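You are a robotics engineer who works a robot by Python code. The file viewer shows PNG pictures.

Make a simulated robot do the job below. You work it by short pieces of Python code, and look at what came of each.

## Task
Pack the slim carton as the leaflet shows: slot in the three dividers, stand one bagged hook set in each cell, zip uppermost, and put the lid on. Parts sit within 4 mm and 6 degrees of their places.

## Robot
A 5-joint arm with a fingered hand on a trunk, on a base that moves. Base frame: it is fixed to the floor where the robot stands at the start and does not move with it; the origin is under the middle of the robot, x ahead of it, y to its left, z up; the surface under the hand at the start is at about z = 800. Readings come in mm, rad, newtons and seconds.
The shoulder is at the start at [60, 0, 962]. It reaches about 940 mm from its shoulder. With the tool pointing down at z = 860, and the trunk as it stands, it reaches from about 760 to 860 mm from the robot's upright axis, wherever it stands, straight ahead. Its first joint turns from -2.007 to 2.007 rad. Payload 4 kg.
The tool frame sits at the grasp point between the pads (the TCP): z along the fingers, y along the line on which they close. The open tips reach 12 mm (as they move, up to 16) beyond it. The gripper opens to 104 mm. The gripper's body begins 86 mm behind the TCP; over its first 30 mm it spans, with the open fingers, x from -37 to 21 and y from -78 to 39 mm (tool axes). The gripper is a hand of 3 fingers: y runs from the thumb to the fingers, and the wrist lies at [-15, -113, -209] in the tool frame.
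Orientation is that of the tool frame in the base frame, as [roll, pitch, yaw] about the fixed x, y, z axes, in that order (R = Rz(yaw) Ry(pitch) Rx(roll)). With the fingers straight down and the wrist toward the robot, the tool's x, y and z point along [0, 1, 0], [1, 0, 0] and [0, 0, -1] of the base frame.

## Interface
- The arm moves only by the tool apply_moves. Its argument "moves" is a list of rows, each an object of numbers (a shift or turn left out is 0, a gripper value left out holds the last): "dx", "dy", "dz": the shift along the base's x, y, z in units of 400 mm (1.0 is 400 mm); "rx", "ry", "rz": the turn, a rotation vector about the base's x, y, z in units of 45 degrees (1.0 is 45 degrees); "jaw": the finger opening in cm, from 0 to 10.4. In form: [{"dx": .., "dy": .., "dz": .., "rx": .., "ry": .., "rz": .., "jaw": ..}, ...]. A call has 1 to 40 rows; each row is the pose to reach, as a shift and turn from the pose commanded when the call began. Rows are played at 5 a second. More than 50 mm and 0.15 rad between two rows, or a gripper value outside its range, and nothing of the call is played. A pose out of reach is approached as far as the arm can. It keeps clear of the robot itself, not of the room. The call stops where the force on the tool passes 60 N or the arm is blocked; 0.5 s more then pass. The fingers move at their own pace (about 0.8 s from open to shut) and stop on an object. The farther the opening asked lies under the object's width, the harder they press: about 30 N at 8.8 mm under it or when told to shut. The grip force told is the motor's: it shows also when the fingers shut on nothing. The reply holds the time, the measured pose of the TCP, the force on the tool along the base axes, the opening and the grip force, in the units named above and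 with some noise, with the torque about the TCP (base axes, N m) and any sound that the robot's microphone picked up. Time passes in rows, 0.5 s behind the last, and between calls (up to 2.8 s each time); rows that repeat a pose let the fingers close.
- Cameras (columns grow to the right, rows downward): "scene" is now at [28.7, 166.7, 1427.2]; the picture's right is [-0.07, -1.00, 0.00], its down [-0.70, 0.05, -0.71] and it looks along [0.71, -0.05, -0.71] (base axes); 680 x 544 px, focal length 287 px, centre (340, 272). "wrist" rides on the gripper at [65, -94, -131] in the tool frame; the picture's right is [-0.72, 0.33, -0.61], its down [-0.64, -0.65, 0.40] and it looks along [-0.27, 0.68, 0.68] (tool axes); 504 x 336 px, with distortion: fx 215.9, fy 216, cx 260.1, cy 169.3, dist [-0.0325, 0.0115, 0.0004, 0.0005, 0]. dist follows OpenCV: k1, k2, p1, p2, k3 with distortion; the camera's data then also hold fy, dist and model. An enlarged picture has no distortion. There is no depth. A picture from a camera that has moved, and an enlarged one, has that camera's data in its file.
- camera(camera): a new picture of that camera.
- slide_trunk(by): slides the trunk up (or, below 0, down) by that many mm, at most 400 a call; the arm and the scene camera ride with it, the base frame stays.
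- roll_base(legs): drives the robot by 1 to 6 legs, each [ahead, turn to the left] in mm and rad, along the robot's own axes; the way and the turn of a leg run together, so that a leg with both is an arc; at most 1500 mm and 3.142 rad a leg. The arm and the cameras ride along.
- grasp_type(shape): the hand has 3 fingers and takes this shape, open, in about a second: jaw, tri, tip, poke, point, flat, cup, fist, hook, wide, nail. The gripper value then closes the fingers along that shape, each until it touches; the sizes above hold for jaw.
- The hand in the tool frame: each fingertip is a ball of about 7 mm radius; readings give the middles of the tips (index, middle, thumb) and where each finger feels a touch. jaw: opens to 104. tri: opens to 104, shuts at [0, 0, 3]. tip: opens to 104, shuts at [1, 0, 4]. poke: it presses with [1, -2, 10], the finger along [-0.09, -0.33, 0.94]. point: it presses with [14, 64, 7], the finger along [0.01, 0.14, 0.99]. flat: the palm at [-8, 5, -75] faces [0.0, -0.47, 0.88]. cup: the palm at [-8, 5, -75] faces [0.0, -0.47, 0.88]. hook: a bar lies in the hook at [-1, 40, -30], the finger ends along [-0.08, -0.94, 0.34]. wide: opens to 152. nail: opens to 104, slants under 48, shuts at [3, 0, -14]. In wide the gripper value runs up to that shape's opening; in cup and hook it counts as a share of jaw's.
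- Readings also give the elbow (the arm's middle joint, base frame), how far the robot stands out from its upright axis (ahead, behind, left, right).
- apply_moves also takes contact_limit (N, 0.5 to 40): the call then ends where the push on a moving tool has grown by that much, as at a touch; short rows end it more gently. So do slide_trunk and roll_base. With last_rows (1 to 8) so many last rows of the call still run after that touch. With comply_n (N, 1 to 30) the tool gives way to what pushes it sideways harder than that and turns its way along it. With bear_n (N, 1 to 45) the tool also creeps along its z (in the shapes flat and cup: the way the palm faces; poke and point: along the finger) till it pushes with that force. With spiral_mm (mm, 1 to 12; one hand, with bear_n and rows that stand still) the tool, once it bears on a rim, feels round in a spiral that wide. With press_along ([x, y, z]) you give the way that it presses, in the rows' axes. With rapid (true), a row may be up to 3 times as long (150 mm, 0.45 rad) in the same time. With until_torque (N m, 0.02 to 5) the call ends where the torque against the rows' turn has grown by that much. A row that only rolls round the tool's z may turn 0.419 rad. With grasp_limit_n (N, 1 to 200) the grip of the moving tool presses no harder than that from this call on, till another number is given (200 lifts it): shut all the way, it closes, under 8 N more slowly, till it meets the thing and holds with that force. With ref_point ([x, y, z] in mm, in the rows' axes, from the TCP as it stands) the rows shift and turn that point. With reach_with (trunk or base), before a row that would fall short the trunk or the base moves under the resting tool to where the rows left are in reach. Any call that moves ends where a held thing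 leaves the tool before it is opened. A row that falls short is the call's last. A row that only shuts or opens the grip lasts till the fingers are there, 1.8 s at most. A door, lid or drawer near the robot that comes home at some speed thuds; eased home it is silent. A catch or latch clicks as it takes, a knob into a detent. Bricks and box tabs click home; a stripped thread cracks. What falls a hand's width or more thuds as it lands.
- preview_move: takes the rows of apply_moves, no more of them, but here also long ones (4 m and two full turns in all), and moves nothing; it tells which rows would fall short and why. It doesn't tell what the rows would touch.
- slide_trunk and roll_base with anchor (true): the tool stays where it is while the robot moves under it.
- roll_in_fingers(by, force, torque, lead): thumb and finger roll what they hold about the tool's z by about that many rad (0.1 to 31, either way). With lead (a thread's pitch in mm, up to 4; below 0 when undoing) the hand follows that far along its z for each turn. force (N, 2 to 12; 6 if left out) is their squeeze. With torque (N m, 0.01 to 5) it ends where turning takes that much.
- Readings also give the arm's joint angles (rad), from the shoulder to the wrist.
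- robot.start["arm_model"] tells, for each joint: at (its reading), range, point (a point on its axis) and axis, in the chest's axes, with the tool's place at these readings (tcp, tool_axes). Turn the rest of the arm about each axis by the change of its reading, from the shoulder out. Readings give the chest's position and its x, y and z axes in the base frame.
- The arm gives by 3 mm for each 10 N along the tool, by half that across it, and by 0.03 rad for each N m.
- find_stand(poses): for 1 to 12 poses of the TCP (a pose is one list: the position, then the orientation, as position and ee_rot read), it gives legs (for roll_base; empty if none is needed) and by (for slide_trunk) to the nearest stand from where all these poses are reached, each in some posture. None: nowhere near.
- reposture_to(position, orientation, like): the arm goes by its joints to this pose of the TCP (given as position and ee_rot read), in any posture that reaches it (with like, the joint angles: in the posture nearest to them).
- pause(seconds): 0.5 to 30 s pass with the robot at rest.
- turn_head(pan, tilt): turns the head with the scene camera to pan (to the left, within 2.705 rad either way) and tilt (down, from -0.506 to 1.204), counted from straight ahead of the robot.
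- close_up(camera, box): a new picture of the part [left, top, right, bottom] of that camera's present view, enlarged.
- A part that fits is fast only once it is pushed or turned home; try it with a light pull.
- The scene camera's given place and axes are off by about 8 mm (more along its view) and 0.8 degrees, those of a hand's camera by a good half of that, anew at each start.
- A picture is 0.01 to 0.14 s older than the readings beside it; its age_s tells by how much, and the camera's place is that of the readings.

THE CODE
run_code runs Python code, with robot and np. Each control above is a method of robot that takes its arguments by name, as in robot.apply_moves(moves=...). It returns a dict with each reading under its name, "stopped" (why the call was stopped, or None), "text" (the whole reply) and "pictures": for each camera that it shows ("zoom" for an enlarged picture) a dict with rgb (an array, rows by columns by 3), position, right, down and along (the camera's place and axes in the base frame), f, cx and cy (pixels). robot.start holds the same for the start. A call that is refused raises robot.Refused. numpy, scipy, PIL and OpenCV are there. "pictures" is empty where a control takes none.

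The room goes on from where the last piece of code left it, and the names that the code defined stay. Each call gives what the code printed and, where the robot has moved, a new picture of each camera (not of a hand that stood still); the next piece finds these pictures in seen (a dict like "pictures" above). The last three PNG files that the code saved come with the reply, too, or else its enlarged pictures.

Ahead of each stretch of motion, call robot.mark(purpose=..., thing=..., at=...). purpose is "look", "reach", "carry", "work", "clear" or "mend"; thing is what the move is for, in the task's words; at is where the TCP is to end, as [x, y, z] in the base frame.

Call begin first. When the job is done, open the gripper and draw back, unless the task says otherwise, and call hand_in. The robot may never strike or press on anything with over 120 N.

Request:
begin()

```text
The code runs in /workdir/runs/start0.
time: 0.0
position: [563.8, 9.8, 1019.0]
ee_rot: [3.141, 0.006, 1.567]
force: [0.3, 0.1, -0.3]
wrist_torque: [0.02, 0.03, -0.02]
opening: 103.6
finger_force: 0.1
shape: jaw
fingertips: [[5.8, 57.4, 3.2], [-11.5, 59.7, 4.1], [-1.1, -59.0, 1.8]]
joint angles: [0.012, 0.012, 0.0, 1.868, 0.0, 0.616, -0.009]
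elbow: [103.6, 0.4, 1302.1]
trunk travel left (down, up): [-475.0, 515.0]
robot x, y, heading: [-1.6, -3.0, -0.001]
stands out: [640.0, 286.0, 326.0, 326.0]
chest position: [-0.7, 0.4, 962.7]
chest axes: [[1.0, 0.0, 0.0], [0.0, 1.0, -0.0001], [0.0, 0.0001, 1.0]]
head pan, tilt: [-0.07, 0.784]
at 0 s; pictures: scene, wrist
```

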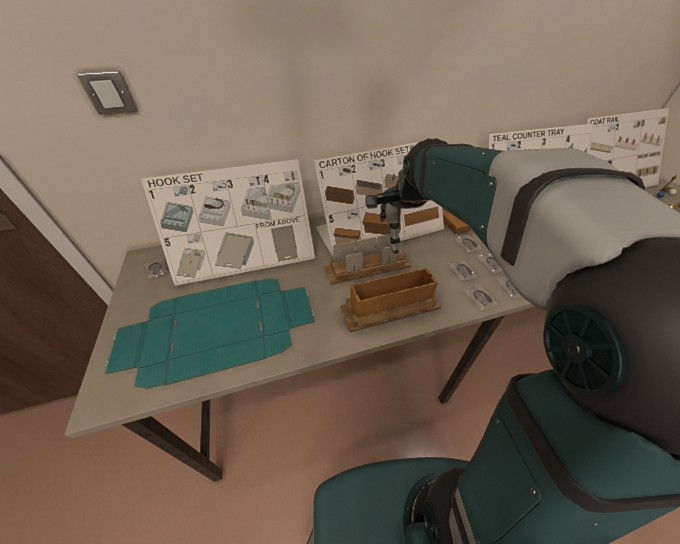

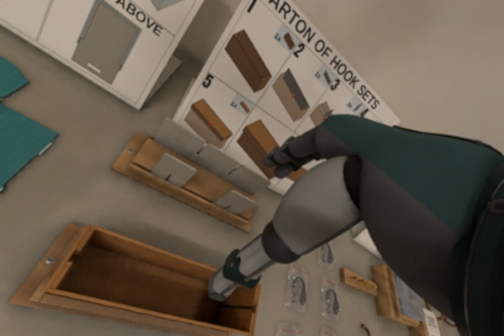

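```python
import json
print({k:v for k,v in robot.start.items() if k not in ('pictures','text')})
for k,p in robot.start['pictures'].items():
    print(k,{a:b for a,b in p.items() if a!='rgb'})
a=robot.close_up(camera='scene',box=[305,135,455,255])
b=robot.close_up(camera='scene',box=[315,225,455,337])
c=robot.close_up(camera='scene',box=[420,200,560,312])
print(a['text'])
print({k:v for k,v in a['pictures']['zoom'].items() if k!='rgb'})
```

```text
{'stopped': None, 'time': 0.0, 'position': [563.8, 9.8, 1019.0], 'ee_rot': [3.141, 0.006, 1.567], 'force': [0.3, 0.1, -0.3], 'wrist_torque': [0.02, 0.03, -0.02], 'opening': 103.6, 'finger_force': 0.1, 'shape': 'jaw', 'fingertips': [[5.8, 57.4, 3.2], [-11.5, 59.7, 4.1], [-1.1, -59.0, 1.8]], 'joint angles': [0.012, 0.012, 0.0, 1.868, 0.0, 0.616, -0.009], 'elbow': [103.6, 0.4, 1302.1], 'trunk travel left (down, up)': [-475.0, 515.0], 'robot x, y, heading': [-1.6, -3.0, -0.001], 'stands out': [640.0, 286.0, 326.0, 326.0], 'chest position': [-0.7, 0.4, 962.7], 'chest axes': [[1.0, 0.0, 0.0], [0.0, 1.0, -0.0001], [0.0, 0.0001, 1.0]], 'head pan, tilt': [-0.07, 0.784], 'arm_model': {'at': [0.01152, 0.01239, 0.0, 1.86715, 0.0, 0.61628, -0.00942], 'range': [[-1.95477, 1.95477], [-0.31416, 2.70526], [0.0, 0.0], [0.03491, 2.56563], [0.0, 0.0], [-2.00713, 2.00713], [-3.00197, 3.00197]], 'point': [[60.0, -0.1, -99.9], [60.0, -0.1, 0.1], [61.2, -0.1, 101.9], [101.5, -0.6, 338.9], [221.0, -2.0, 340.1], [450.7, -4.6, 266.8], [492.9, -5.1, 210.9]], 'axis': [[0.0, 0.0001, -1.0], [0.0115, 0.9999, 0.0001], [0.0, 0.0, 0.0], [0.0115, 0.9999, 0.0001], [0.0, 0.0, 0.0], [0.0115, 0.9999, 0.0001], [0.6018, -0.0069, -0.7986]], 'slides': [False, False, False, False, False, False, False], 'tcp': [564.3, 8.9, 57.5], 'tool_axes': [[0.004, 1.0, -0.0056], [1.0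, -0.004, 0.0], [0.0, -0.0056, -1.0]]}}
scene {'position': array([  28.7,  166.7, 1427.2]), 'right': array([-7.030e-02, -9.975e-01,  1.000e-04]), 'down': array([-0.7039,  0.0495, -0.7085]), 'along': array([ 0.7068, -0.0498, -0.7057]), 'f': 287.2, 'cx': 340.0, 'cy': 272.0, 'age_s': 0.02}
wrist {'position': array([ 470.8,   75.2, 1148.6]), 'right': array([ 0.3235, -0.7172,  0.6172]), 'down': array([-0.6555, -0.6403, -0.4005]), 'along': array([ 0.6825, -0.2751, -0.6771]), 'f': 215.9, 'cx': 260.1, 'cy': 169.3, 'fy': 216.0, 'dist': array([-0.0325,  0.0115,  0.0004,  0.0005,  0.    ]), 'model': 'radial', 'age_s': 0.031}
4.53 times; it has an f, cx and cy of its own
{'position': array([  28.7,  166.7, 1427.2]), 'right': array([-7.030e-02, -9.975e-01,  1.000e-04]), 'down': array([-0.7039,  0.0495, -0.7085]), 'along': array([ 0.7068, -0.0498, -0.7057]), 'f': 1301.9, 'cx': 158.7, 'cy': 621.1, 'age_s': 0.02}
at 0 s; pictures: 002_zoom.png, 003_zoom.png, 004_zoom.png
```

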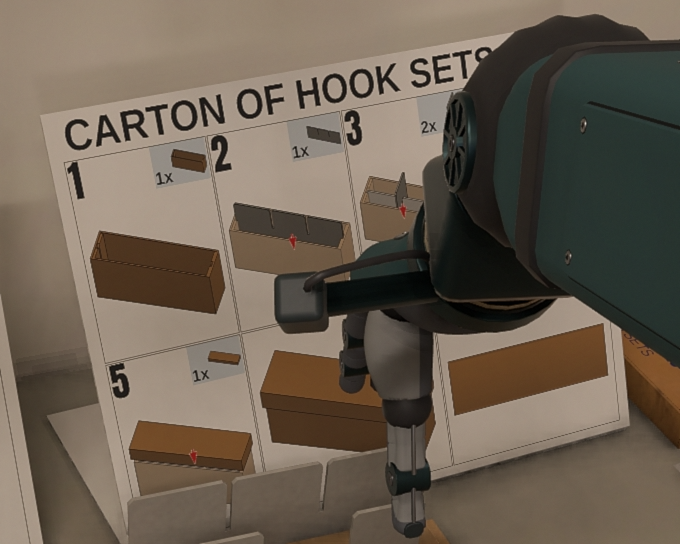

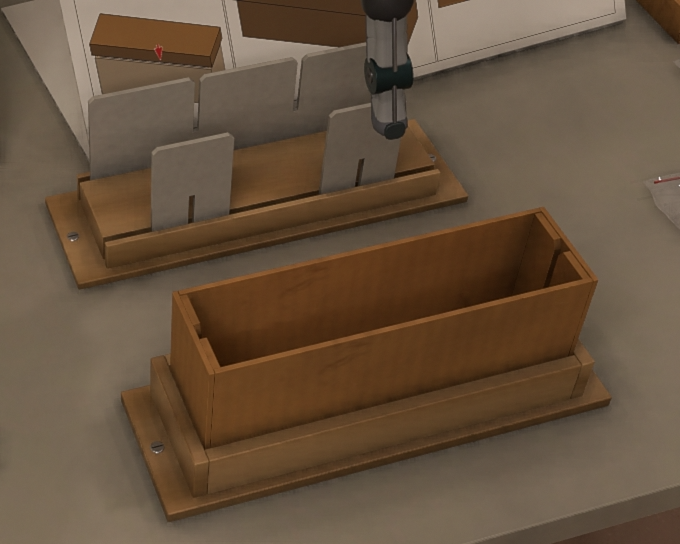

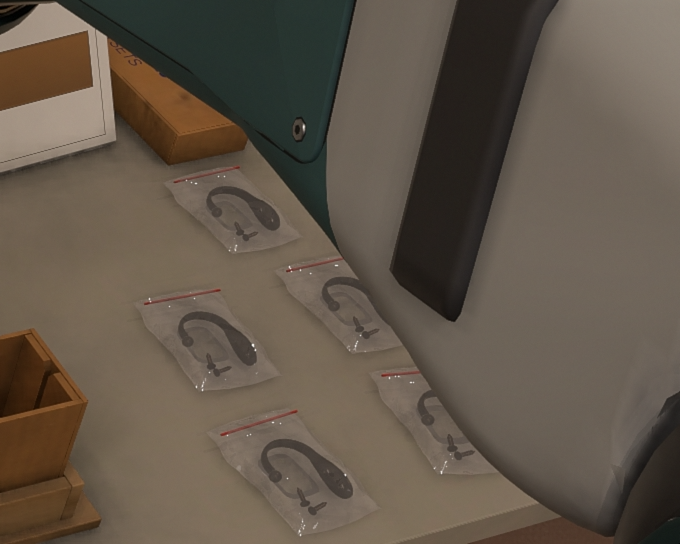

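```python
a=robot.close_up(camera='wrist',box=[170,0,410,160])
b=robot.close_up(camera='wrist',box=[250,200,454,336])
c=robot.close_up(camera='scene',box=[540,90,680,230])
```

```text
at 0 s; pictures: 005_zoom.png, 006_zoom.png, 007_zoom.png
```

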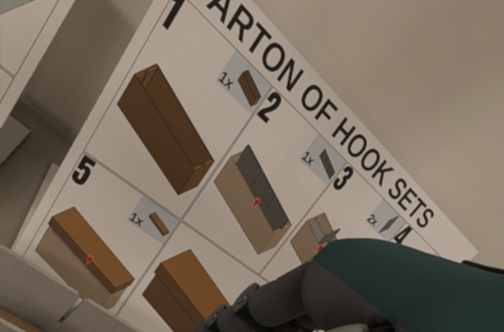

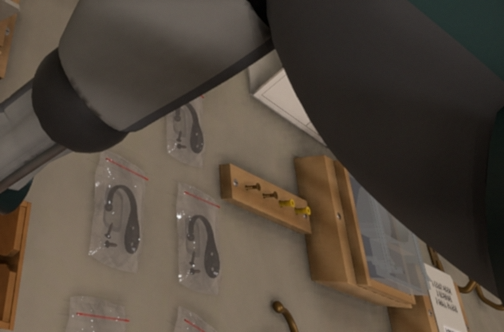

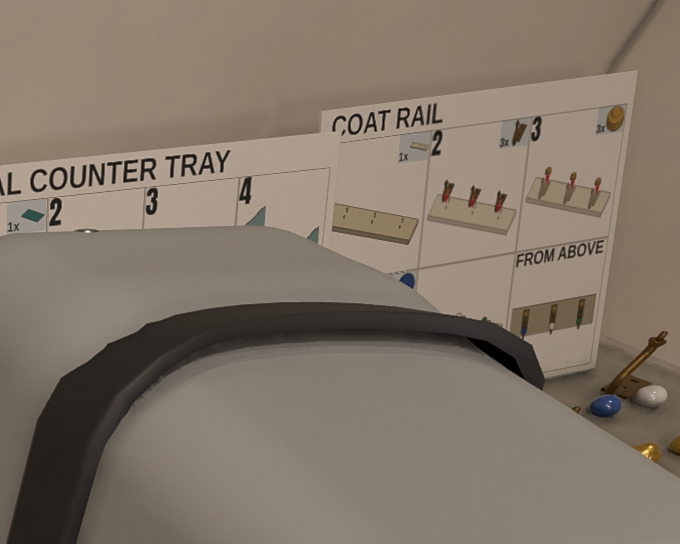

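```python
a=robot.close_up(camera='scene',box=[135,150,325,300])
b=robot.close_up(camera='wrist',box=[0,190,270,336])
c=robot.close_up(camera='wrist',box=[100,100,280,240])
```

```text
at 0 s; pictures: 008_zoom.png, 009_zoom.png, 010_zoom.png
```

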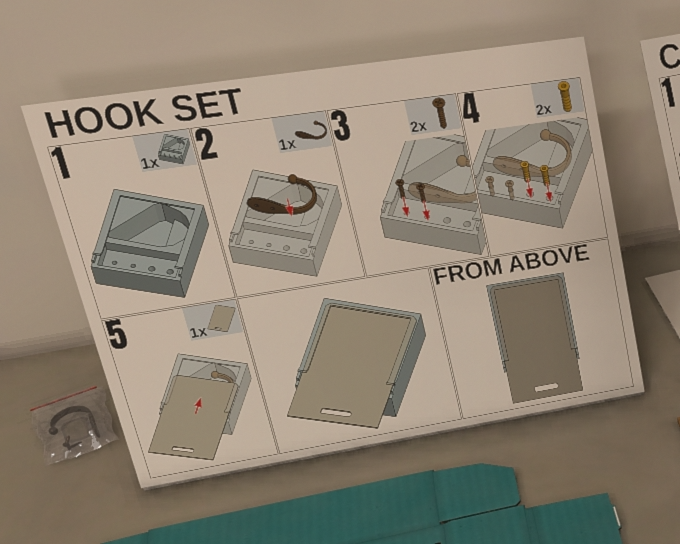

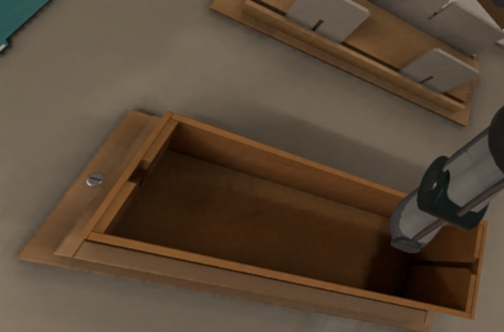

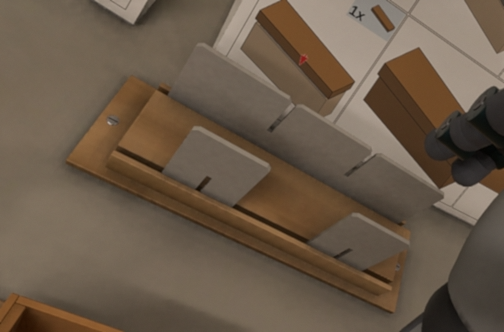

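```python
import cv2, os
from PIL import Image
from scipy.spatial.transform import Rotation as Rot
from scipy.optimize import least_squares
np.set_printoptions(precision=3,suppress=True,linewidth=160)
def ray(c,u,v):
    if 'dist' in c and c.get('dist') is not None:
        K=np.array([[c['f'],0,c['cx']],[0,c.get('fy',c['f']),c['cy']],[0,0,1.]])
        p=cv2.undistortPoints(np.array([[[u,v]]],float),K,np.array(c['dist'],float))[0,0]
    else:
        p=[(u-c['cx'])/c['f'],(v-c['cy'])/c['f']]
    d=np.array(c['right'])*p[0]+np.array(c['down'])*p[1]+np.array(c['along'])
    return np.array(c['position'],float),d/np.linalg.norm(d)
def hit(c,u,v,z):
    o,d=ray(c,u,v); return o+d*(z-o[2])/d[2]
def proj(c,P):
    P=np.atleast_2d(P)-np.array(c['position'])
    x=P@c['right'];y=P@c['down'];z=P@c['along']
    x=x/z;y=y/z
    if 'dist' in c and c.get('dist') is not None:
        k1,k2,p1,p2,k3=c['dist'];r2=x*x+y*y;g=1+k1*r2+k2*r2*r2+k3*r2**3
        x,y=x*g+2*p1*x*y+p2*(r2+2*x*x),y*g+p1*(r2+2*y*y)+2*p2*x*y
    return np.stack([c['cx']+c['f']*x,c['cy']+c.get('fy',c['f'])*y],1)
def tri(obs):
    A=np.zeros((3,3));b=np.zeros(3);rs=[]
    for c,u,v in obs:
        o,d=ray(c,u,v);M=np.eye(3)-np.outer(d,d);A+=M;b+=M@o;rs.append((o,M))
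    P=np.linalg.solve(A,b)
    return P,[float(np.linalg.norm(M@(P-o))) for o,M in rs]
Z={}
def zoom(name,cam,box):
    r=robot.close_up(camera=cam,box=[int(x) for x in box]); Z[name]=r['pictures']['zoom']; return Z[name]
def save(img,name,scale=1):
    im=Image.fromarray(np.asarray(img).astype(np.uint8))
    if scale!=1: im=im.resize((int(im.width*scale),int(im.height*scale)),Image.LANCZOS)
    im.save(name)
s0=robot.start['pictures']['scene']; w0=robot.start['pictures']['wrist']
zoom('s_carton','scene',[334,252,447,342]); zoom('s_rack','scene',[315,215,428,305]); zoom('s_lid','scene',[410,185,523,275])
for k in ['s_carton','s_rack','s_lid']: save(Z[k]['rgb'],k+'.png',2)
print(os.getcwd(),os.listdir('.'))
```

```text
/workdir/runs/start0 ['now.json', '.link', 's_rack.png', '.new', '.mark', 's_carton.png', '.shown', 's_lid.png', 'printed.txt', 'pics']
at 0 s; pictures: s_carton.png, s_rack.png, s_lid.png
```

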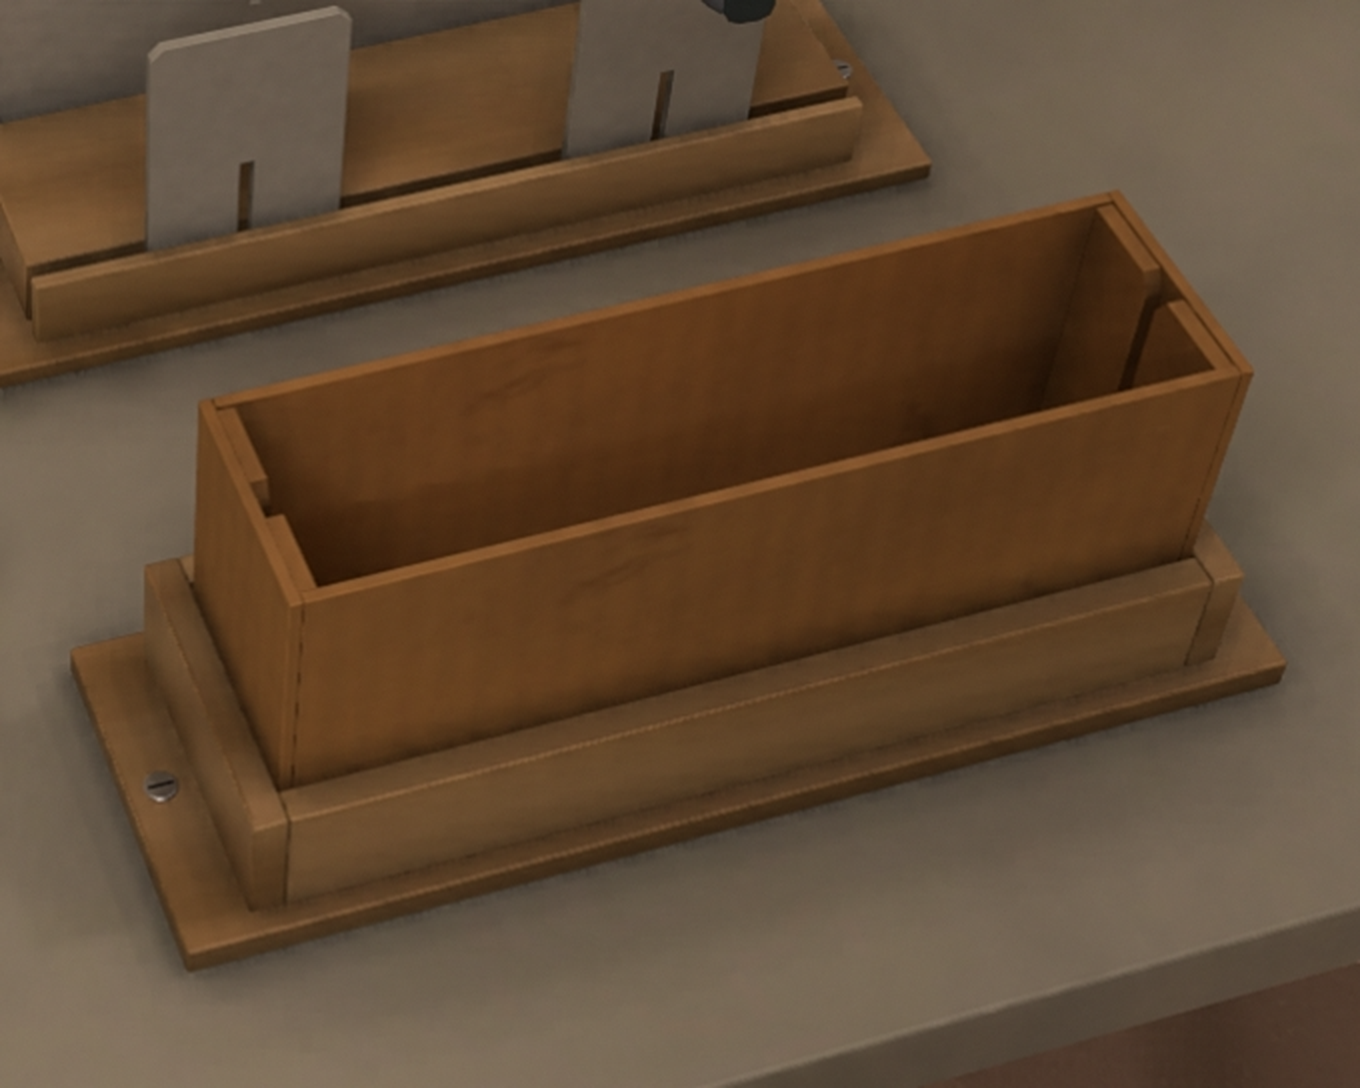

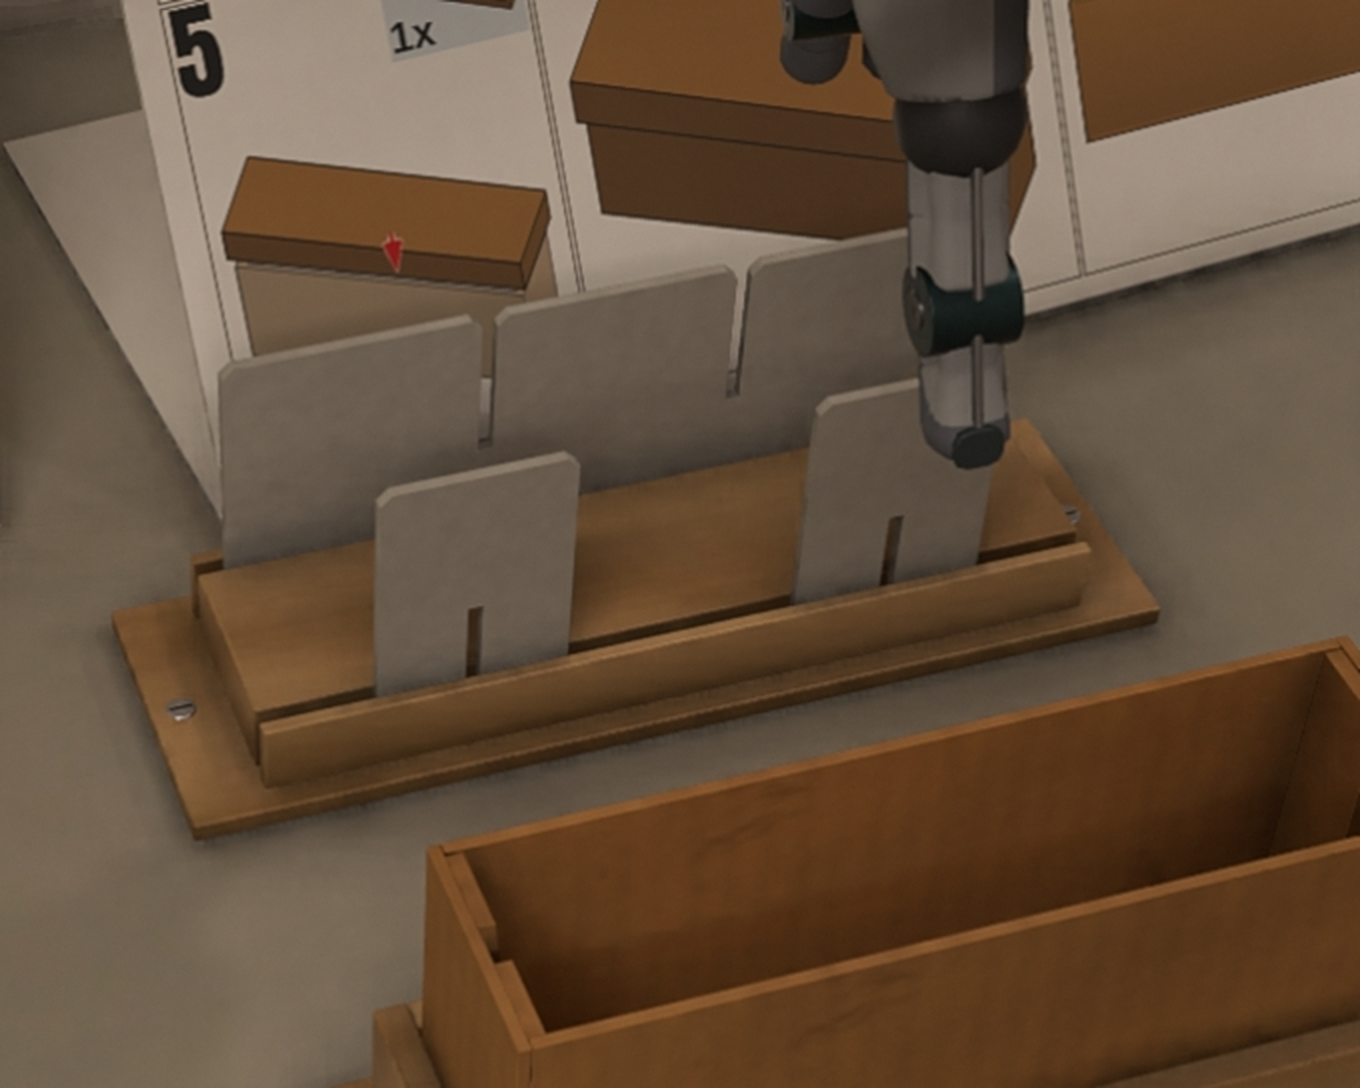

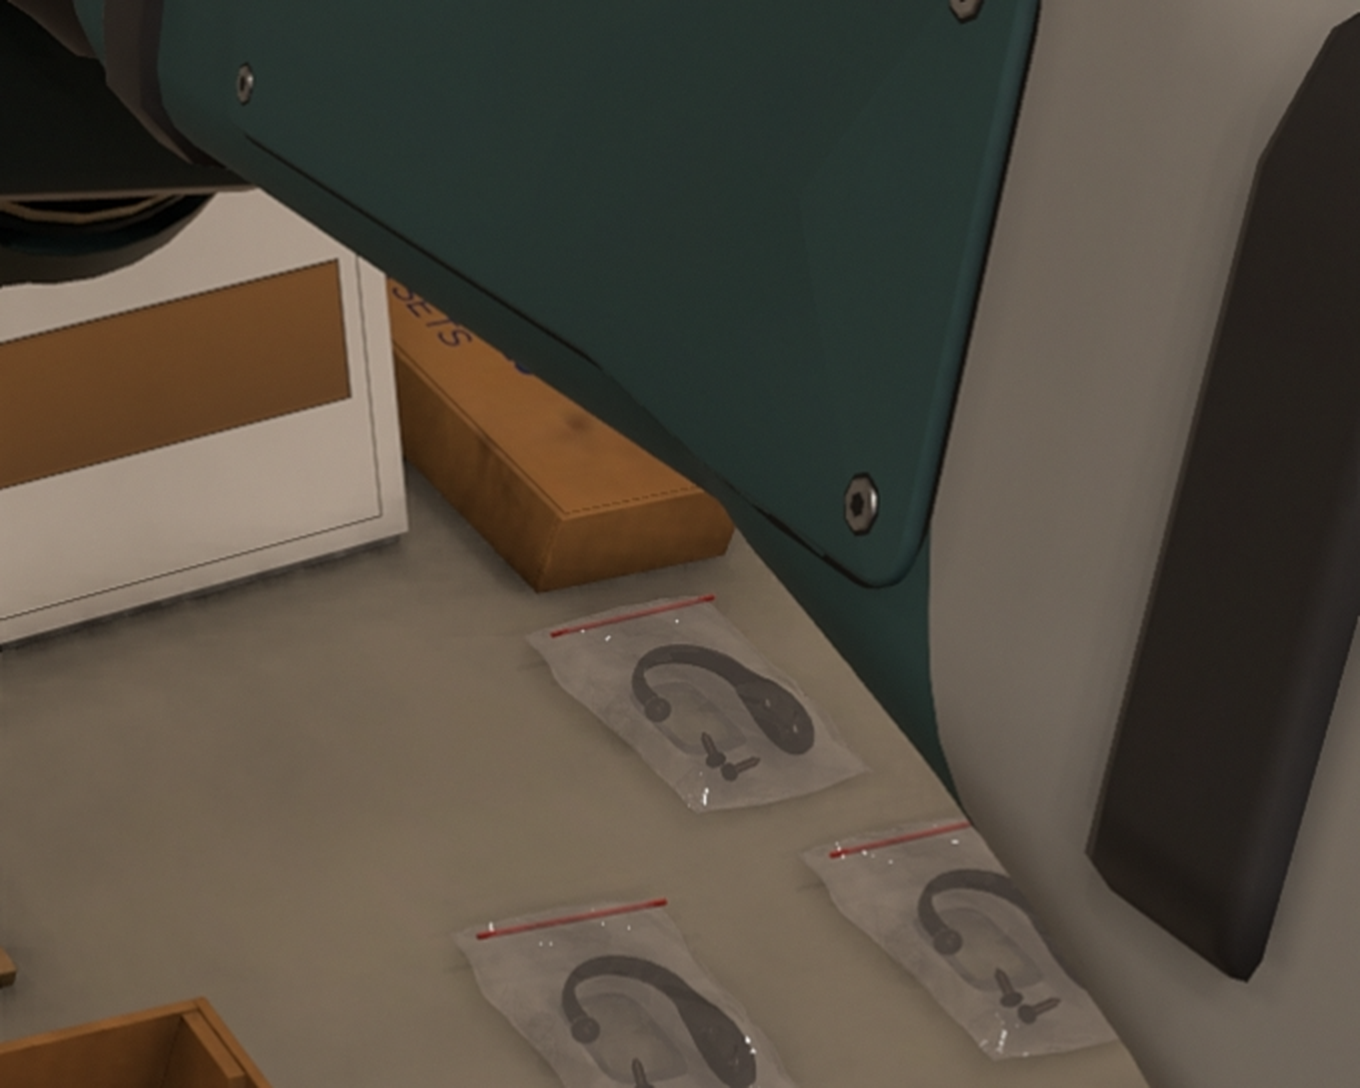

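```python
zoom('w_cartonL','wrist',[0,216,150,316]); zoom('w_cartonR','wrist',[150,236,300,336]); zoom('w_rack','wrist',[105,112,285,232])
for k in ['w_cartonL','w_cartonR','w_rack']:
    save(Z[k]['rgb'],k+'.png',2); print({a:b for a,b in Z[k].items() if a!='rgb'},Z[k]['rgb'].shape)
```

```text
{'position': array([ 470.8,   75.2, 1148.6]), 'right': array([ 0.324, -0.717,  0.617]), 'down': array([-0.655, -0.64 , -0.401]), 'along': array([ 0.682, -0.275, -0.677]), 'f': 695.7, 'cx': 860.6, 'cy': -151.8, 'age_s': 0.031} (332, 504, 3)
{'position': array([ 470.8,   75.2, 1148.6]), 'right': array([ 0.324, -0.717,  0.617]), 'down': array([-0.655, -0.64 , -0.401]), 'along': array([ 0.682, -0.275, -0.677]), 'f': 695.7, 'cx': 367.9, 'cy': -215.7, 'age_s': 0.031} (332, 504, 3)
{'position': array([ 470.8,   75.2, 1148.6]), 'right': array([ 0.324, -0.717,  0.617]), 'down': array([-0.655, -0.64 , -0.401]), 'along': array([ 0.682, -0.275, -0.677]), 'f': 587.3, 'cx': 432.5, 'cy': 158.4, 'age_s': 0.031} (332, 504, 3)
at 0 s; pictures: w_cartonL.png, w_cartonR.png, w_rack.png
```

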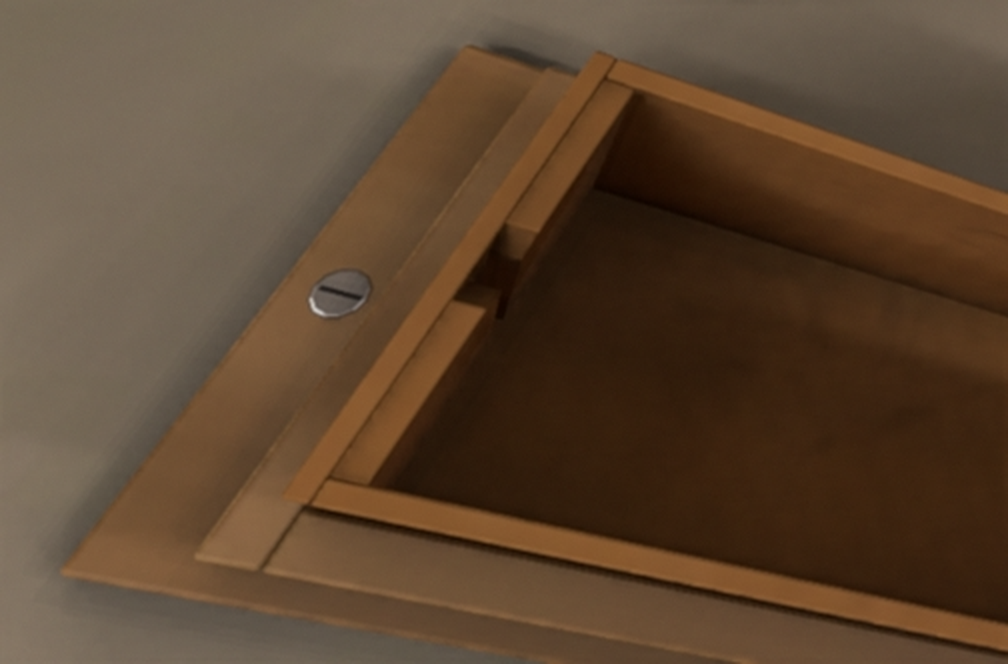

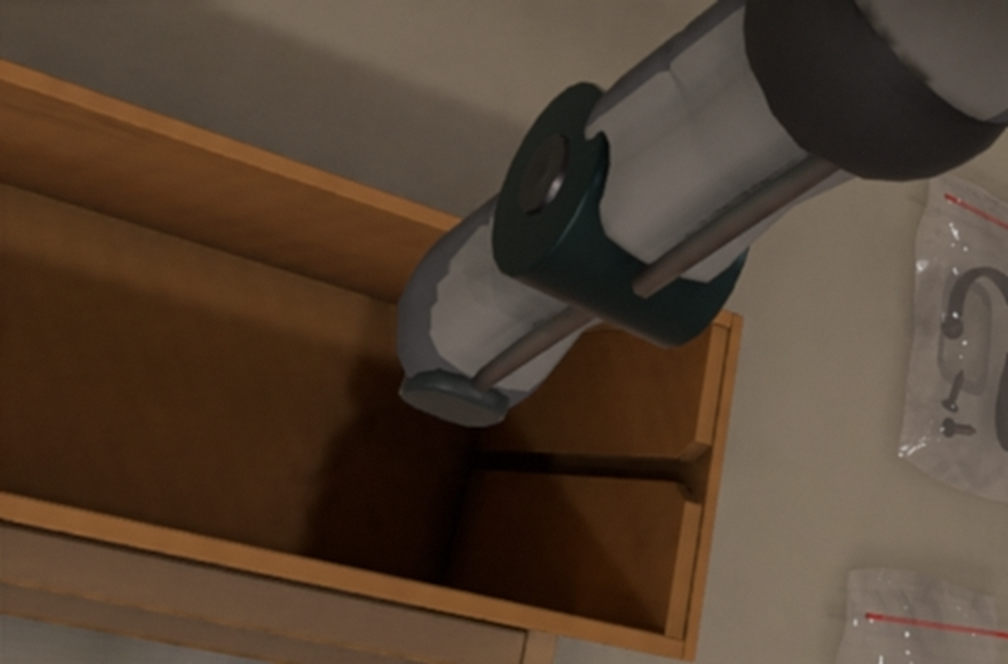

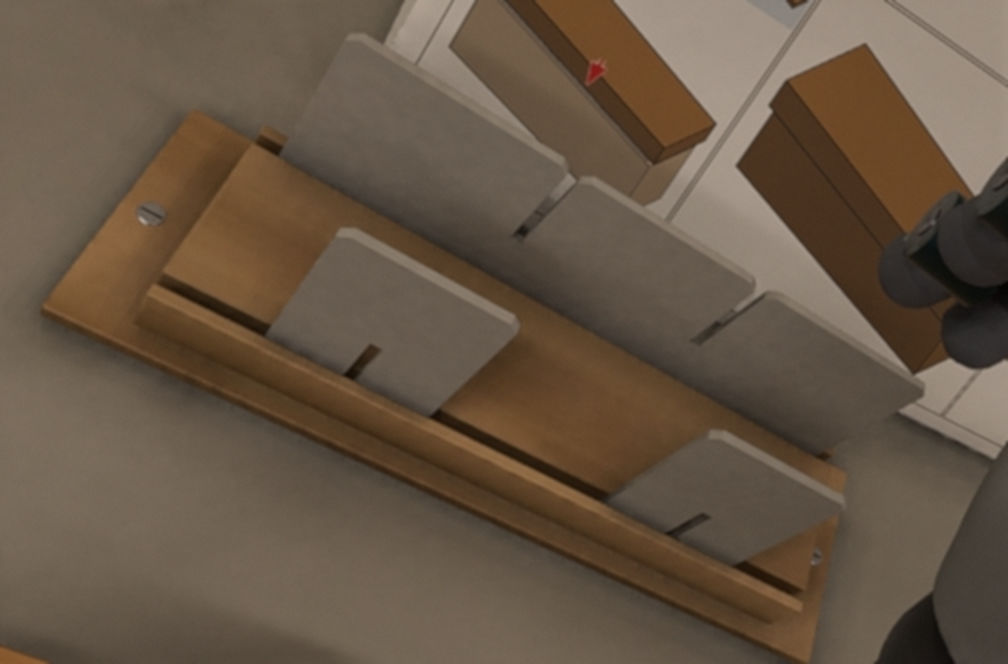

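```python
def O(n,u,v,s=2): return (Z[n],u/s,v/s)
pts={
'c_farL':[O('s_carton',199,402),O('w_cartonL',597,51)],
'c_nearL':[O('s_carton',289,606),O('w_cartonL',283,497)],
'c_farR':[O('s_carton',1116,191),O('w_cartonR',743,316)],
'c_nearR':[O('s_carton',1252,373),O('w_cartonR',694,660)],
'screwL':[O('s_carton',162,786),O('w_cartonL',340,293)],
'base_nearL':[O('s_carton',187,955),O('w_cartonL',62,573)],
'base_farL':[O('s_carton',71,650),O('w_cartonL',466,46)],
'rackscrewL':[O('s_rack',180,709),O('w_rack',151,213)],
'rackscrewR':[O('s_rack',1071,514),O('w_rack',815,557)],
'rack_nearL':[O('s_rack',195,829),O('w_rack',43,306)],
'rack_farL':[O('s_rack',112,612),O('w_rack',192,111)],
'L_slot1':[O('s_rack',486,445),O('w_rack',518,238)],
'L_slot2':[O('s_rack',732,395),O('w_rack',697,343)],
'L_topL':[O('s_rack',232,364),O('w_rack',358,35)],
'L_top1a':[O('s_rack',470,317),O('w_rack',563,158)],
'L_top2a':[O('s_rack',724,267),O('w_rack',750,277)],
'S1_slot':[O('s_rack',476,607),O('w_rack',376,346)],
'S2_slot':[O('s_rack',896,517),O('w_rack',705,515)],
'S1_topL':[O('s_rack',388,490),O('w_rack',350,229)],
'S1_topR':[O('s_rack',566,454),O('w_rack',514,315)],
'S2_topL':[O('s_rack',828,398),O('w_rack',718,431)],
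}
P={}
for k,o in pts.items():
    P[k],e=tri(o); print(k,P[k],np.round(e,1))
print(np.linalg.norm(P['c_farL']-P['c_farR']),np.linalg.norm(P['c_nearL']-P['c_nearR']),np.linalg.norm(P['c_farL']-P['c_nearL']),np.linalg.norm(P['c_farR']-P['c_nearR']))
print(open('now.json').read()[:1500])
```

```text
c_farL [523.572 104.622 883.386] [0.1 0.1]
c_nearL [465.867  92.029 884.573] [0.1 0.1]
c_farR [ 567.295 -105.66   889.84 ] [0.3 0.3]
c_nearR [ 511.579 -119.167  888.63 ] [0.2 0.2]
screwL [490.23  114.317 793.08 ] [0.4 0.4]
base_nearL [445.869 112.739 792.371] [0.3 0.3]
base_farL [531.214 131.596 791.738] [0. 0.]
rackscrewL [664.85  153.101 786.277] [0.5 0.5]
rackscrewR [705.683 -89.442 803.332] [0.4 0.4]
rack_nearL [622.378 151.575 786.158] [0.1 0.1]
rack_farL [702.107 169.408 786.554] [0.8 0.8]
L_slot1 [711.921  68.607 831.223] [1.2 1.2]
L_slot2 [719.155   2.343 839.155] [1.8 1.8]
L_topL [697.888 136.468 874.284] [0.5 0.5]
L_top1a [714.303  74.454 872.575] [0.8 0.8]
L_top2a [717.481   9.206 883.203] [1.1 1.1]
S1_slot [648.538  78.482 833.51 ] [0.8 0.8]
S2_slot [666.123 -29.729 841.638] [0.8 0.8]
S1_topL [646.56  101.674 875.586] [0.6 0.6]
S1_topR [657.856  56.951 874.598] [0.8 0.8]
S2_topL [663.45   -6.906 884.221] [0.4 0.4]
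214.8756980421952 216.12509749564782 59.075487090981795 57.34307702331843
{"scene": "pics/001_scene", "wrist": "pics/001_wrist"}
at 0 s; pictures: none, as the robot has not moved
```

```python
AM=robot.start['arm_model']
JI=[0,1,3,5,6]
q0=np.array(AM['at'])[JI]; JP=np.array(AM['point'])[JI]; JA=np.array(AM['axis'])[JI]; JA/=np.linalg.norm(JA,axis=1)[:,None]
JR=np.array(AM['range'])[JI]
R0=np.array(AM['tool_axes']).T; 
print(R0, Rot.from_euler('xyz',robot.start['ee_rot']).as_matrix())
for uv in [(66,430),(300,366),(520,306),(127,248),(155,268)]:
    print(uv,hit(s0,*uv,795))
for n,uv in [('legL',(217,480)),('legR',(443,402)),('legLb',(205,455))]:
    print(n,hit(s0,*uv,0))
print(hit(s0,380,462,300),hit(s0,315,495,300))
r=robot.preview_move(moves=[{'dz':-0.35}]); print(r['text'])
r=robot.preview_move(moves=[{'dz':-0.35,'dx':-0.1}]); print(r['text'])
r=robot.preview_move(moves=[{'dz':-0.35,'dx':0.35}]); print(r['text'])
r=robot.preview_move(moves=[{'dz':-0.2,'dx':0.35,'rz':0.27}]); print(r)
```

```text
[[ 0.004  1.     0.   ]
 [ 1.    -0.004 -0.006]
 [-0.006  0.    -1.   ]] [[ 0.004  1.     0.001]
 [ 1.    -0.004 -0.006]
 [-0.006  0.001 -1.   ]]
(66, 430) [251.803 702.831 795.   ]
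(300, 366) [356.535 237.72  795.   ]
(520, 306) [ 492.66  -369.091  795.   ]
(127, 248) [828.287 837.312 795.   ]
(155, 268) [720.85  704.559 795.   ]
legL [294.64  650.588   0.   ]
legR [ 533.425 -368.842    0.   ]
legLb [388.005 722.464   0.   ]
[250.739  16.989 300.   ] [178.027 234.435 300.   ]
every row is in reach
fingertips at the last pose, as now bent (base frame): [[622.0, 15.0, 876.0], [623.0, -2.0, 875.0], [505.0, 9.0, 877.0]]
every row is in reach
fingertips at the last pose, as now bent (base frame): [[582.0, 15.0, 876.0], [583.0, -2.0, 875.0], [465.0, 9.0, 877.0]]
every row is in reach
fingertips at the last pose, as now bent (base frame): [[762.0, 15.0, 876.0], [763.0, -2.0, 875.0], [645.0, 9.0, 877.0]]
{'stopped': None, 'text': "would fall short: row 1 (row 1: the arm can't take that pose from this posture; short by 121.0 mm and 0.175 rad; no clear posture reaches the last pose from here; it does with the tool turned by [-0.14, -0.227, 0.0] rad about the base axes; with reach_with the robot looks for a place from which the rows are in reach)\nfingertips at the last pose, as now bent (base frame): [[760.0, 27.0, 936.0], [764.0, 10.0, 935.0], [647.0, -3.0, 937.0]]", 'would fall short': "row 1 (row 1: the arm can't take that pose from this posture; short by 121.0 mm and 0.175 rad; no clear posture reaches the last pose from here; it does with the tool turned by [-0.14, -0.227, 0.0] rad about the base axes; with reach_with the robot looks for a place from which the rows are in reach)", 'fingertips at the last pose, as now bent (base frame)': [[760.0, 27.0, 936.0], [764.0, 10.0, 935.0], [647.0, -3.0, 937.0]], 'pictures': {}}
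at 0 s; pictures: scene, wrist
```

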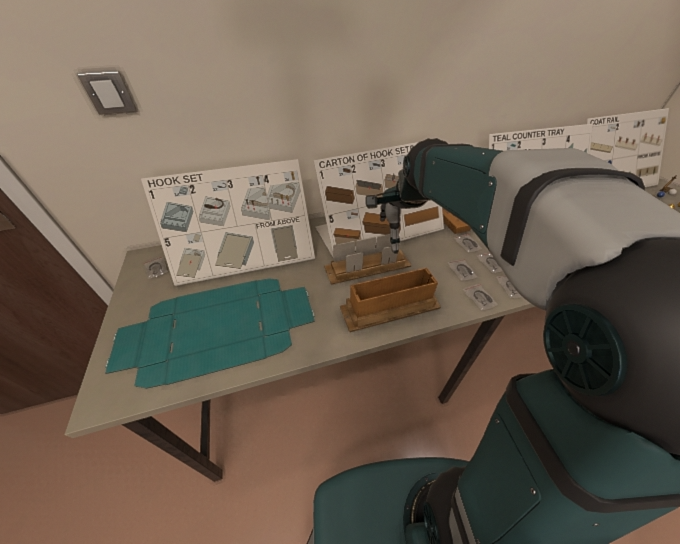

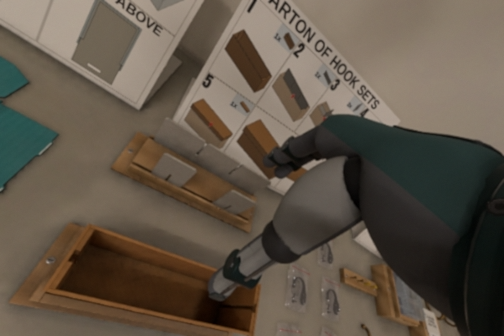

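```python
u_,s_,vt_=np.linalg.svd(R0); R0=u_@vt_
T0=np.array(AM['tcp'])
# idealised model at q=0 reference built from the given one
def fk_chest(q,links=False):
    R=np.eye(3);t=np.zeros(3);L=[]
    for i in range(5):
        L.append(R@JP[i]+t)
        Ri=Rot.from_rotvec(JA[i]*(q[i]-q0[i])).as_matrix()
        t=t+R@(JP[i]-Ri@JP[i]); R=R@Ri
    if links: return R@T0+t,R@R0,L
    return R@T0+t,R@R0
def Rz(a): return Rot.from_rotvec([0,0,a]).as_matrix()
def fk(q,ch):  # ch = x,y,z,heading
    p,R=fk_chest(q); H=Rz(ch[3]); return H@p+np.array(ch[:3]),H@R
RT=R0.T@JA[4]; print('roll axis in tool',RT, 'wrist in tool',R0.T@(JP[3]-T0),R0.T@(JP[4]-T0))
print(np.linalg.norm(JP[2]-JP[1]),np.linalg.norm(JP[3]-JP[2]))
def chest_of(r):
    ax=np.array(r['chest axes']); return np.array([*r['chest position'],np.arctan2(ax[0][1],ax[0][0])])
def q_of(r): return np.array(r['joint angles'])[JI]
def R_of(r): return Rot.from_euler('xyz',r['ee_rot']).as_matrix()
def ik(p,R,ch,qi=None,w=100.):
    qi=q0 if qi is None else qi
    def f(q):
        pp,RR=fk(q,ch); return np.r_[pp-p,w*Rot.from_matrix(RR@R.T).as_rotvec()]
    s=least_squares(f,np.clip(qi,JR[:,0]+1e-4,JR[:,1]-1e-4),bounds=(JR[:,0],JR[:,1]))
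    e=f(s.x); return s.x,np.linalg.norm(e[:3]),np.linalg.norm(e[3:])/w
ch=chest_of(robot.start); print(fk(q_of(robot.start),ch))
Rd=np.array([[0,1,0],[1,0,0],[0,0,-1.]]).T
for x in [450,500,550,600,700,800,850]:
    print(x,ik(np.array([x,15,870.]),Rd,ch), ik(np.array([x,15,870.]),Rd,ch+[0,0,100,0])[0])
robot.mark(purpose='look',thing='the floor and table to the right',at=robot.start['position'])
r=robot.turn_head(pan=-1.2,tilt=0.85)
print(r['text'])
```

```text
roll axis in tool [-0.     0.602  0.799] wrist in tool [ -15.126 -113.543 -209.22 ] [ -15.144  -71.342 -153.318]
341.3325944002418 356.5880676635156
(array([ 563.406,    9.075, 1020.039]), array([[ 0.005,  1.   , -0.   ],
       [ 1.   , -0.005, -0.005],
       [-0.005, -0.   , -1.   ]]))
450 (array([ 0.001, -0.108,  2.467,  0.137, -0.001]), np.float64(0.008389160731259351), np.float64(0.0005846574202646646)) [ 0.001  0.189  2.539 -0.233 -0.001]
500 (array([ 0.001,  0.031,  2.316,  0.149, -0.001]), np.float64(0.006669692803312326), np.float64(0.0005201736306676809)) [ 0.001  0.287  2.38  -0.171 -0.001]
550 (array([ 0.001,  0.16 ,  2.155,  0.181, -0.001]), np.float64(0.005418178703198242), np.float64(0.0004675406489589894)) [ 0.001  0.384  2.214 -0.102 -0.001]
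600 (array([ 0.001,  0.285,  1.982,  0.229, -0.001]), np.float64(0.0044803262050458715), np.float64(0.00042380713032135793)) [ 0.001  0.483  2.038 -0.025 -0.001]
700 (array([ 0.001,  0.539,  1.588,  0.369, -0.001]), np.float64(0.0031959690320720316), np.float64(0.0003553897121225378)) [ 0.001  0.697  1.643  0.156 -0.001]
800 (array([ 0.001,  0.85 ,  1.051,  0.595, -0.001]), np.float64(0.0023815198560053503), np.float64(0.00030437810911129596)) [ 0.001  0.971  1.122  0.403 -0.001]
850 (array([ 0.001,  1.111,  0.568,  0.818, -0.   ]), np.float64(0.002082526344973078), np.float64(0.0002834598595867471)) [ 0.001  1.188  0.702  0.606 -0.001]
time: 1.8
position: [563.8, 9.8, 1019.0]
ee_rot: [3.141, 0.006, 1.567]
force: [0.0, 0.1, 0.9]
wrist_torque: [0.0, 0.01, 0.01]
opening: 103.6
finger_force: 0.2
shape: jaw
fingertips: [[5.8, 57.4, 3.2], [-11.5, 59.7, 4.1], [-1.1, -59.0, 1.8]]
joint angles: [0.012, 0.012, 0.0, 1.868, 0.0, 0.616, -0.009]
elbow: [103.6, 0.4, 1302.1]
trunk travel left (down, up): [-475.0, 515.0]
robot x, y, heading: [-1.6, -3.0, -0.001]
stands out: [640.0, 286.0, 326.0, 326.0]
chest position: [-0.7, 0.4, 962.7]
chest axes: [[1.0, 0.0, 0.0], [0.0, 1.0, -0.0001], [0.0, 0.0001, 1.0]]
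head pan, tilt: [-1.197, 0.85]
at 2 s; pictures: scene, wrist
```

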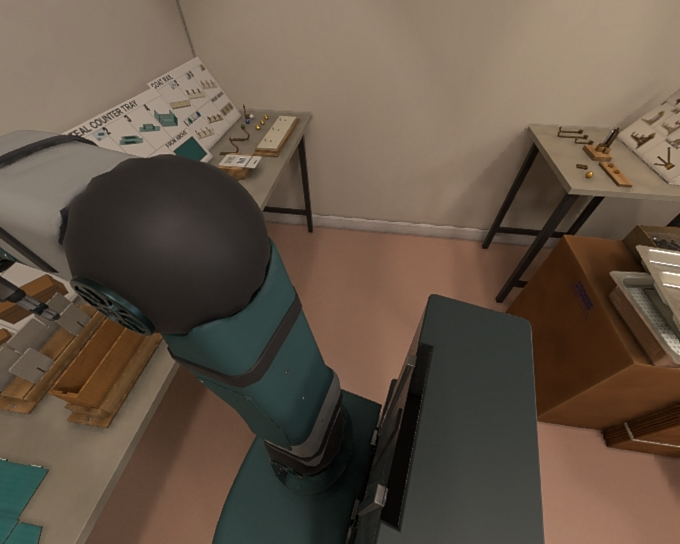

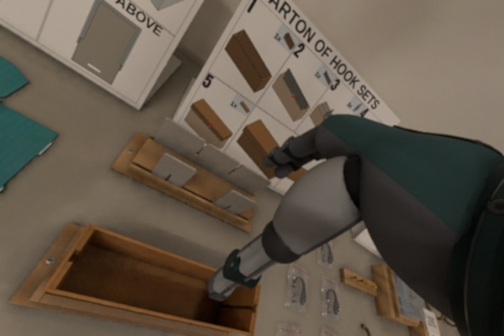

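```python
sR=seen['scene']; print({a:b for a,b in sR.items() if a!='rgb'})
for n,uv in [('wall1',(312,231)),('wall2',(485,247)),('leg2',(499,301)),('box a',(507,312)),('box b',(538,420)),('box c',(603,432)),('box d',(608,447)),('box e',(679,457))]:
    print(n,hit(sR,*uv,0))
for uv in [(311,114),(262,208),(180,362),(85,540)]: print(uv,hit(sR,*uv,795))
for uv in [(563,236)]: print(uv,hit(sR,*uv,500),hit(sR,*uv,400))
robot.mark(purpose='look',thing='the floor to the left and behind',at=robot.start['position'])
r=robot.turn_head(pan=1.9,tilt=0.9)
```

```text
{'position': array([ -29. ,   93.7, 1421.4]), 'right': array([-0.931, -0.364,  0.   ]), 'down': array([-0.274,  0.7  , -0.66 ]), 'along': array([ 0.24 , -0.615, -0.751]), 'f': 287.2, 'cx': 340.0, 'cy': 272.0, 'age_s': 0.031}
wall1 [  771.988 -1376.195     0.   ]
wall2 [ -451.411 -1667.835     0.   ]
leg2 [ -555.59  -1202.688     0.   ]
box a [ -601.2   -1135.733     0.   ]
box b [-735.928 -564.631    0.   ]
box c [-1000.804  -615.954    -0.   ]
box d [-1009.339  -557.527     0.   ]
box e [-1279.905  -624.132     0.   ]
(311, 114) [  753.901 -1461.339   795.   ]
(262, 208) [ 545.776 -603.133  795.   ]
(180, 362) [411.368 -32.403 795.   ]
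(85, 540) [343.065 259.154 795.   ]
(563, 236) [ -647.473 -1264.651   500.   ] [ -714.596 -1412.073   400.   ]
at 5 s; pictures: scene, wrist
```

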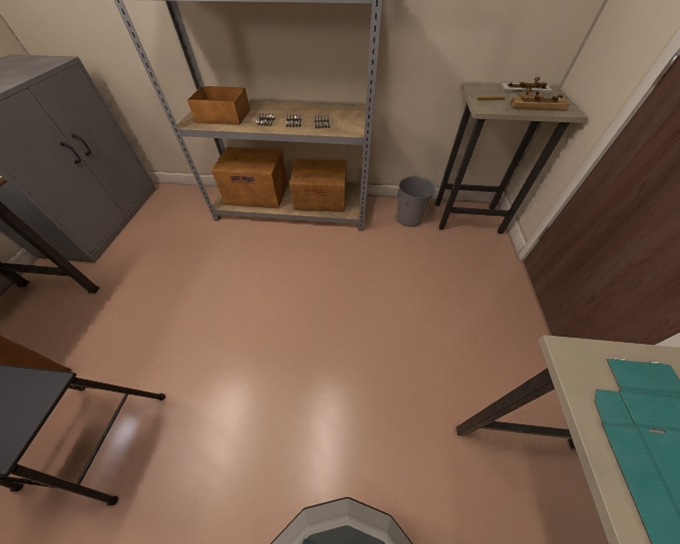

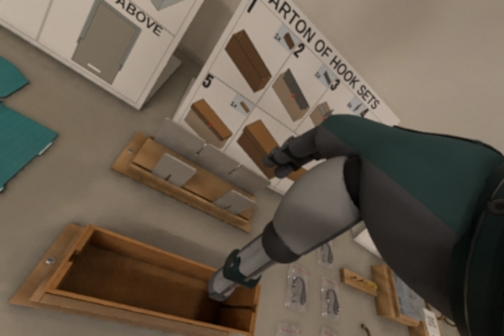

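```python
sL=seen['scene']; print({a:b for a,b in sL.items() if a!='rgb'})
for n,uv in [('tableleg',(461,433)),('stool1',(162,397)),('stool2',(113,500)),('stool3',(15,488)),('leg',(95,291)),('shelf',(362,229)),('wall',(525,265))]:
    print(n,hit(sL,*uv,0))
print(hit(sL,542,336,795),hit(sL,610,543,795))
robot.mark(purpose='look',thing='carton and dividers',at=robot.start['position'])
r=robot.turn_head(pan=-0.2,tilt=0.8)
s1=None
```

```text
{'position': array([ -86.7,  250.6, 1417.3]), 'right': array([0.946, 0.325, 0.   ]), 'down': array([ 0.255, -0.74 , -0.622]), 'along': array([-0.203,  0.589, -0.783]), 'f': 287.2, 'cx': 340.0, 'cy': 272.0, 'age_s': 0.025}
tableleg [337.403 639.82    0.   ]
stool1 [-998.415  337.861    0.   ]
stool2 [-916.755  -33.634    0.   ]
stool3 [-1311.68  -130.28     0.  ]
leg [-1793.762   701.549     0.   ]
shelf [-432.405 1739.46     0.   ]
wall [ 652.674 1757.737    0.   ]
[264.04  691.272 795.   ] [334.244 339.66  795.   ]
at 7 s; pictures: scene, wrist
```

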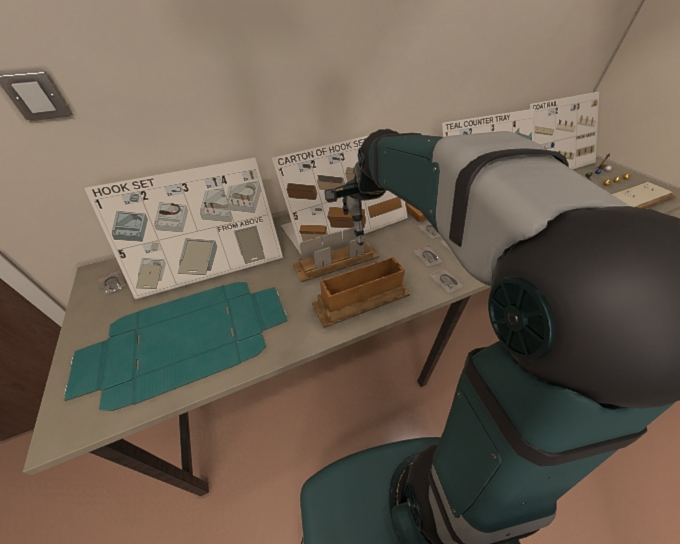

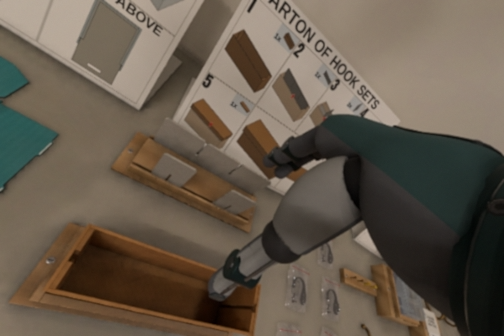

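```python
s1=seen['scene']
th=np.radians(12.5); C=np.array([517.,-7,0]); A=np.array([np.cos(th),np.sin(th),0]); B=np.array([-np.sin(th),np.cos(th),0]); UP=np.array([0,0,1.])
def ab(P): P=np.array(P,float); return np.array([(P-C)@A,(P-C)@B,P[2]])
def xyz(a,b,z): return C+a*A+b*B+z*UP
for uv in [(468,243),(488,262),(463,270),(479,297),(508,287),(155,268)]: print('scene',uv,ab(hit(s0,*uv,795)))
for uv in [(297,290),(329,297),(326,253),(288,330),(325,332)]: print('wrist',uv,ab(hit(w0,*uv,795)))
for uv in [(540,590),(725,553),(410,468)]: print('lid',ab(hit(*O('s_lid',*uv),790)))
for uv in [(565,514),(705,488),(395,343)]: print('lidtop',ab(hit(*O('s_lid',*uv),815)))
for uv in [(0,650),(408,535)]: print('leaflet',ab(hit(*O('s_lid',*uv),790)))
for k in P: print(k,ab(P[k]))
zoom('lone','scene',[85,262,145,310]); zoom('bags1','scene',[410,238,485,298]); zoom('wb','wrist',[270,230,360,336])
```

```text
scene (468, 243) [ 179.762 -371.881  795.   ]
scene (488, 262) [  77.226 -376.995  795.   ]
scene (463, 270) [  68.022 -278.287  795.   ]
scene (479, 297) [ -41.456 -258.697  795.   ]
scene (508, 287) [ -32.647 -364.793  795.   ]
scene (155, 268) [353.028 650.571 795.   ]
wrist (297, 290) [  59.442 -274.431  795.   ]
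wrist (329, 297) [  67.804 -379.856  795.   ]
wrist (326, 253) [ 166.301 -371.914  795.   ]
wrist (288, 330) [ -11.454 -256.711  795.   ]
wrist (325, 332) [  -0.58  -363.754  795.   ]
lid [ 243.808 -362.13   790.   ]
lid [ 243.963 -426.547  790.   ]
lid [ 310.494 -357.827  790.   ]
lidtop [ 247.335 -364.789  815.   ]
lidtop [ 246.862 -412.385  815.   ]
lidtop [ 342.038 -364.156  815.   ]
leaflet [ 263.738 -193.003  790.   ]
leaflet [ 279.595 -338.622  790.   ]
c_farL [ 30.576 107.553 883.386]
c_nearL [-28.488 107.749 884.573]
c_farR [  27.749 -107.207  889.84 ]
c_nearR [ -29.57  -108.335  888.63 ]
screwL [  0.122 124.236 793.08 ]
base_nearL [-43.528 132.296 792.371]
base_farL [ 43.875 132.234 791.738]
rackscrewL [178.997 124.305 786.277]
rackscrewR [ 166.366 -121.326  803.332]
rack_nearL [137.202 132.008 786.158]
rack_farL [218.901 132.162 786.554]
L_slot1 [206.665  31.627 831.223]
L_slot2 [199.385 -34.633 839.155]
L_topL [207.652 100.916 874.284]
L_top1a [210.256  36.819 872.575]
L_top2a [199.236 -27.57  883.203]
S1_slot [146.922  54.986 833.51 ]
S2_slot [140.669 -54.466 841.638]
S1_topL [150.011  78.056 875.586]
S1_topR [151.358  31.949 874.598]
S2_topL [142.999 -31.606 884.221]
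at 7 s; pictures: 028_zoom.png, 029_zoom.png, 030_zoom.png
```

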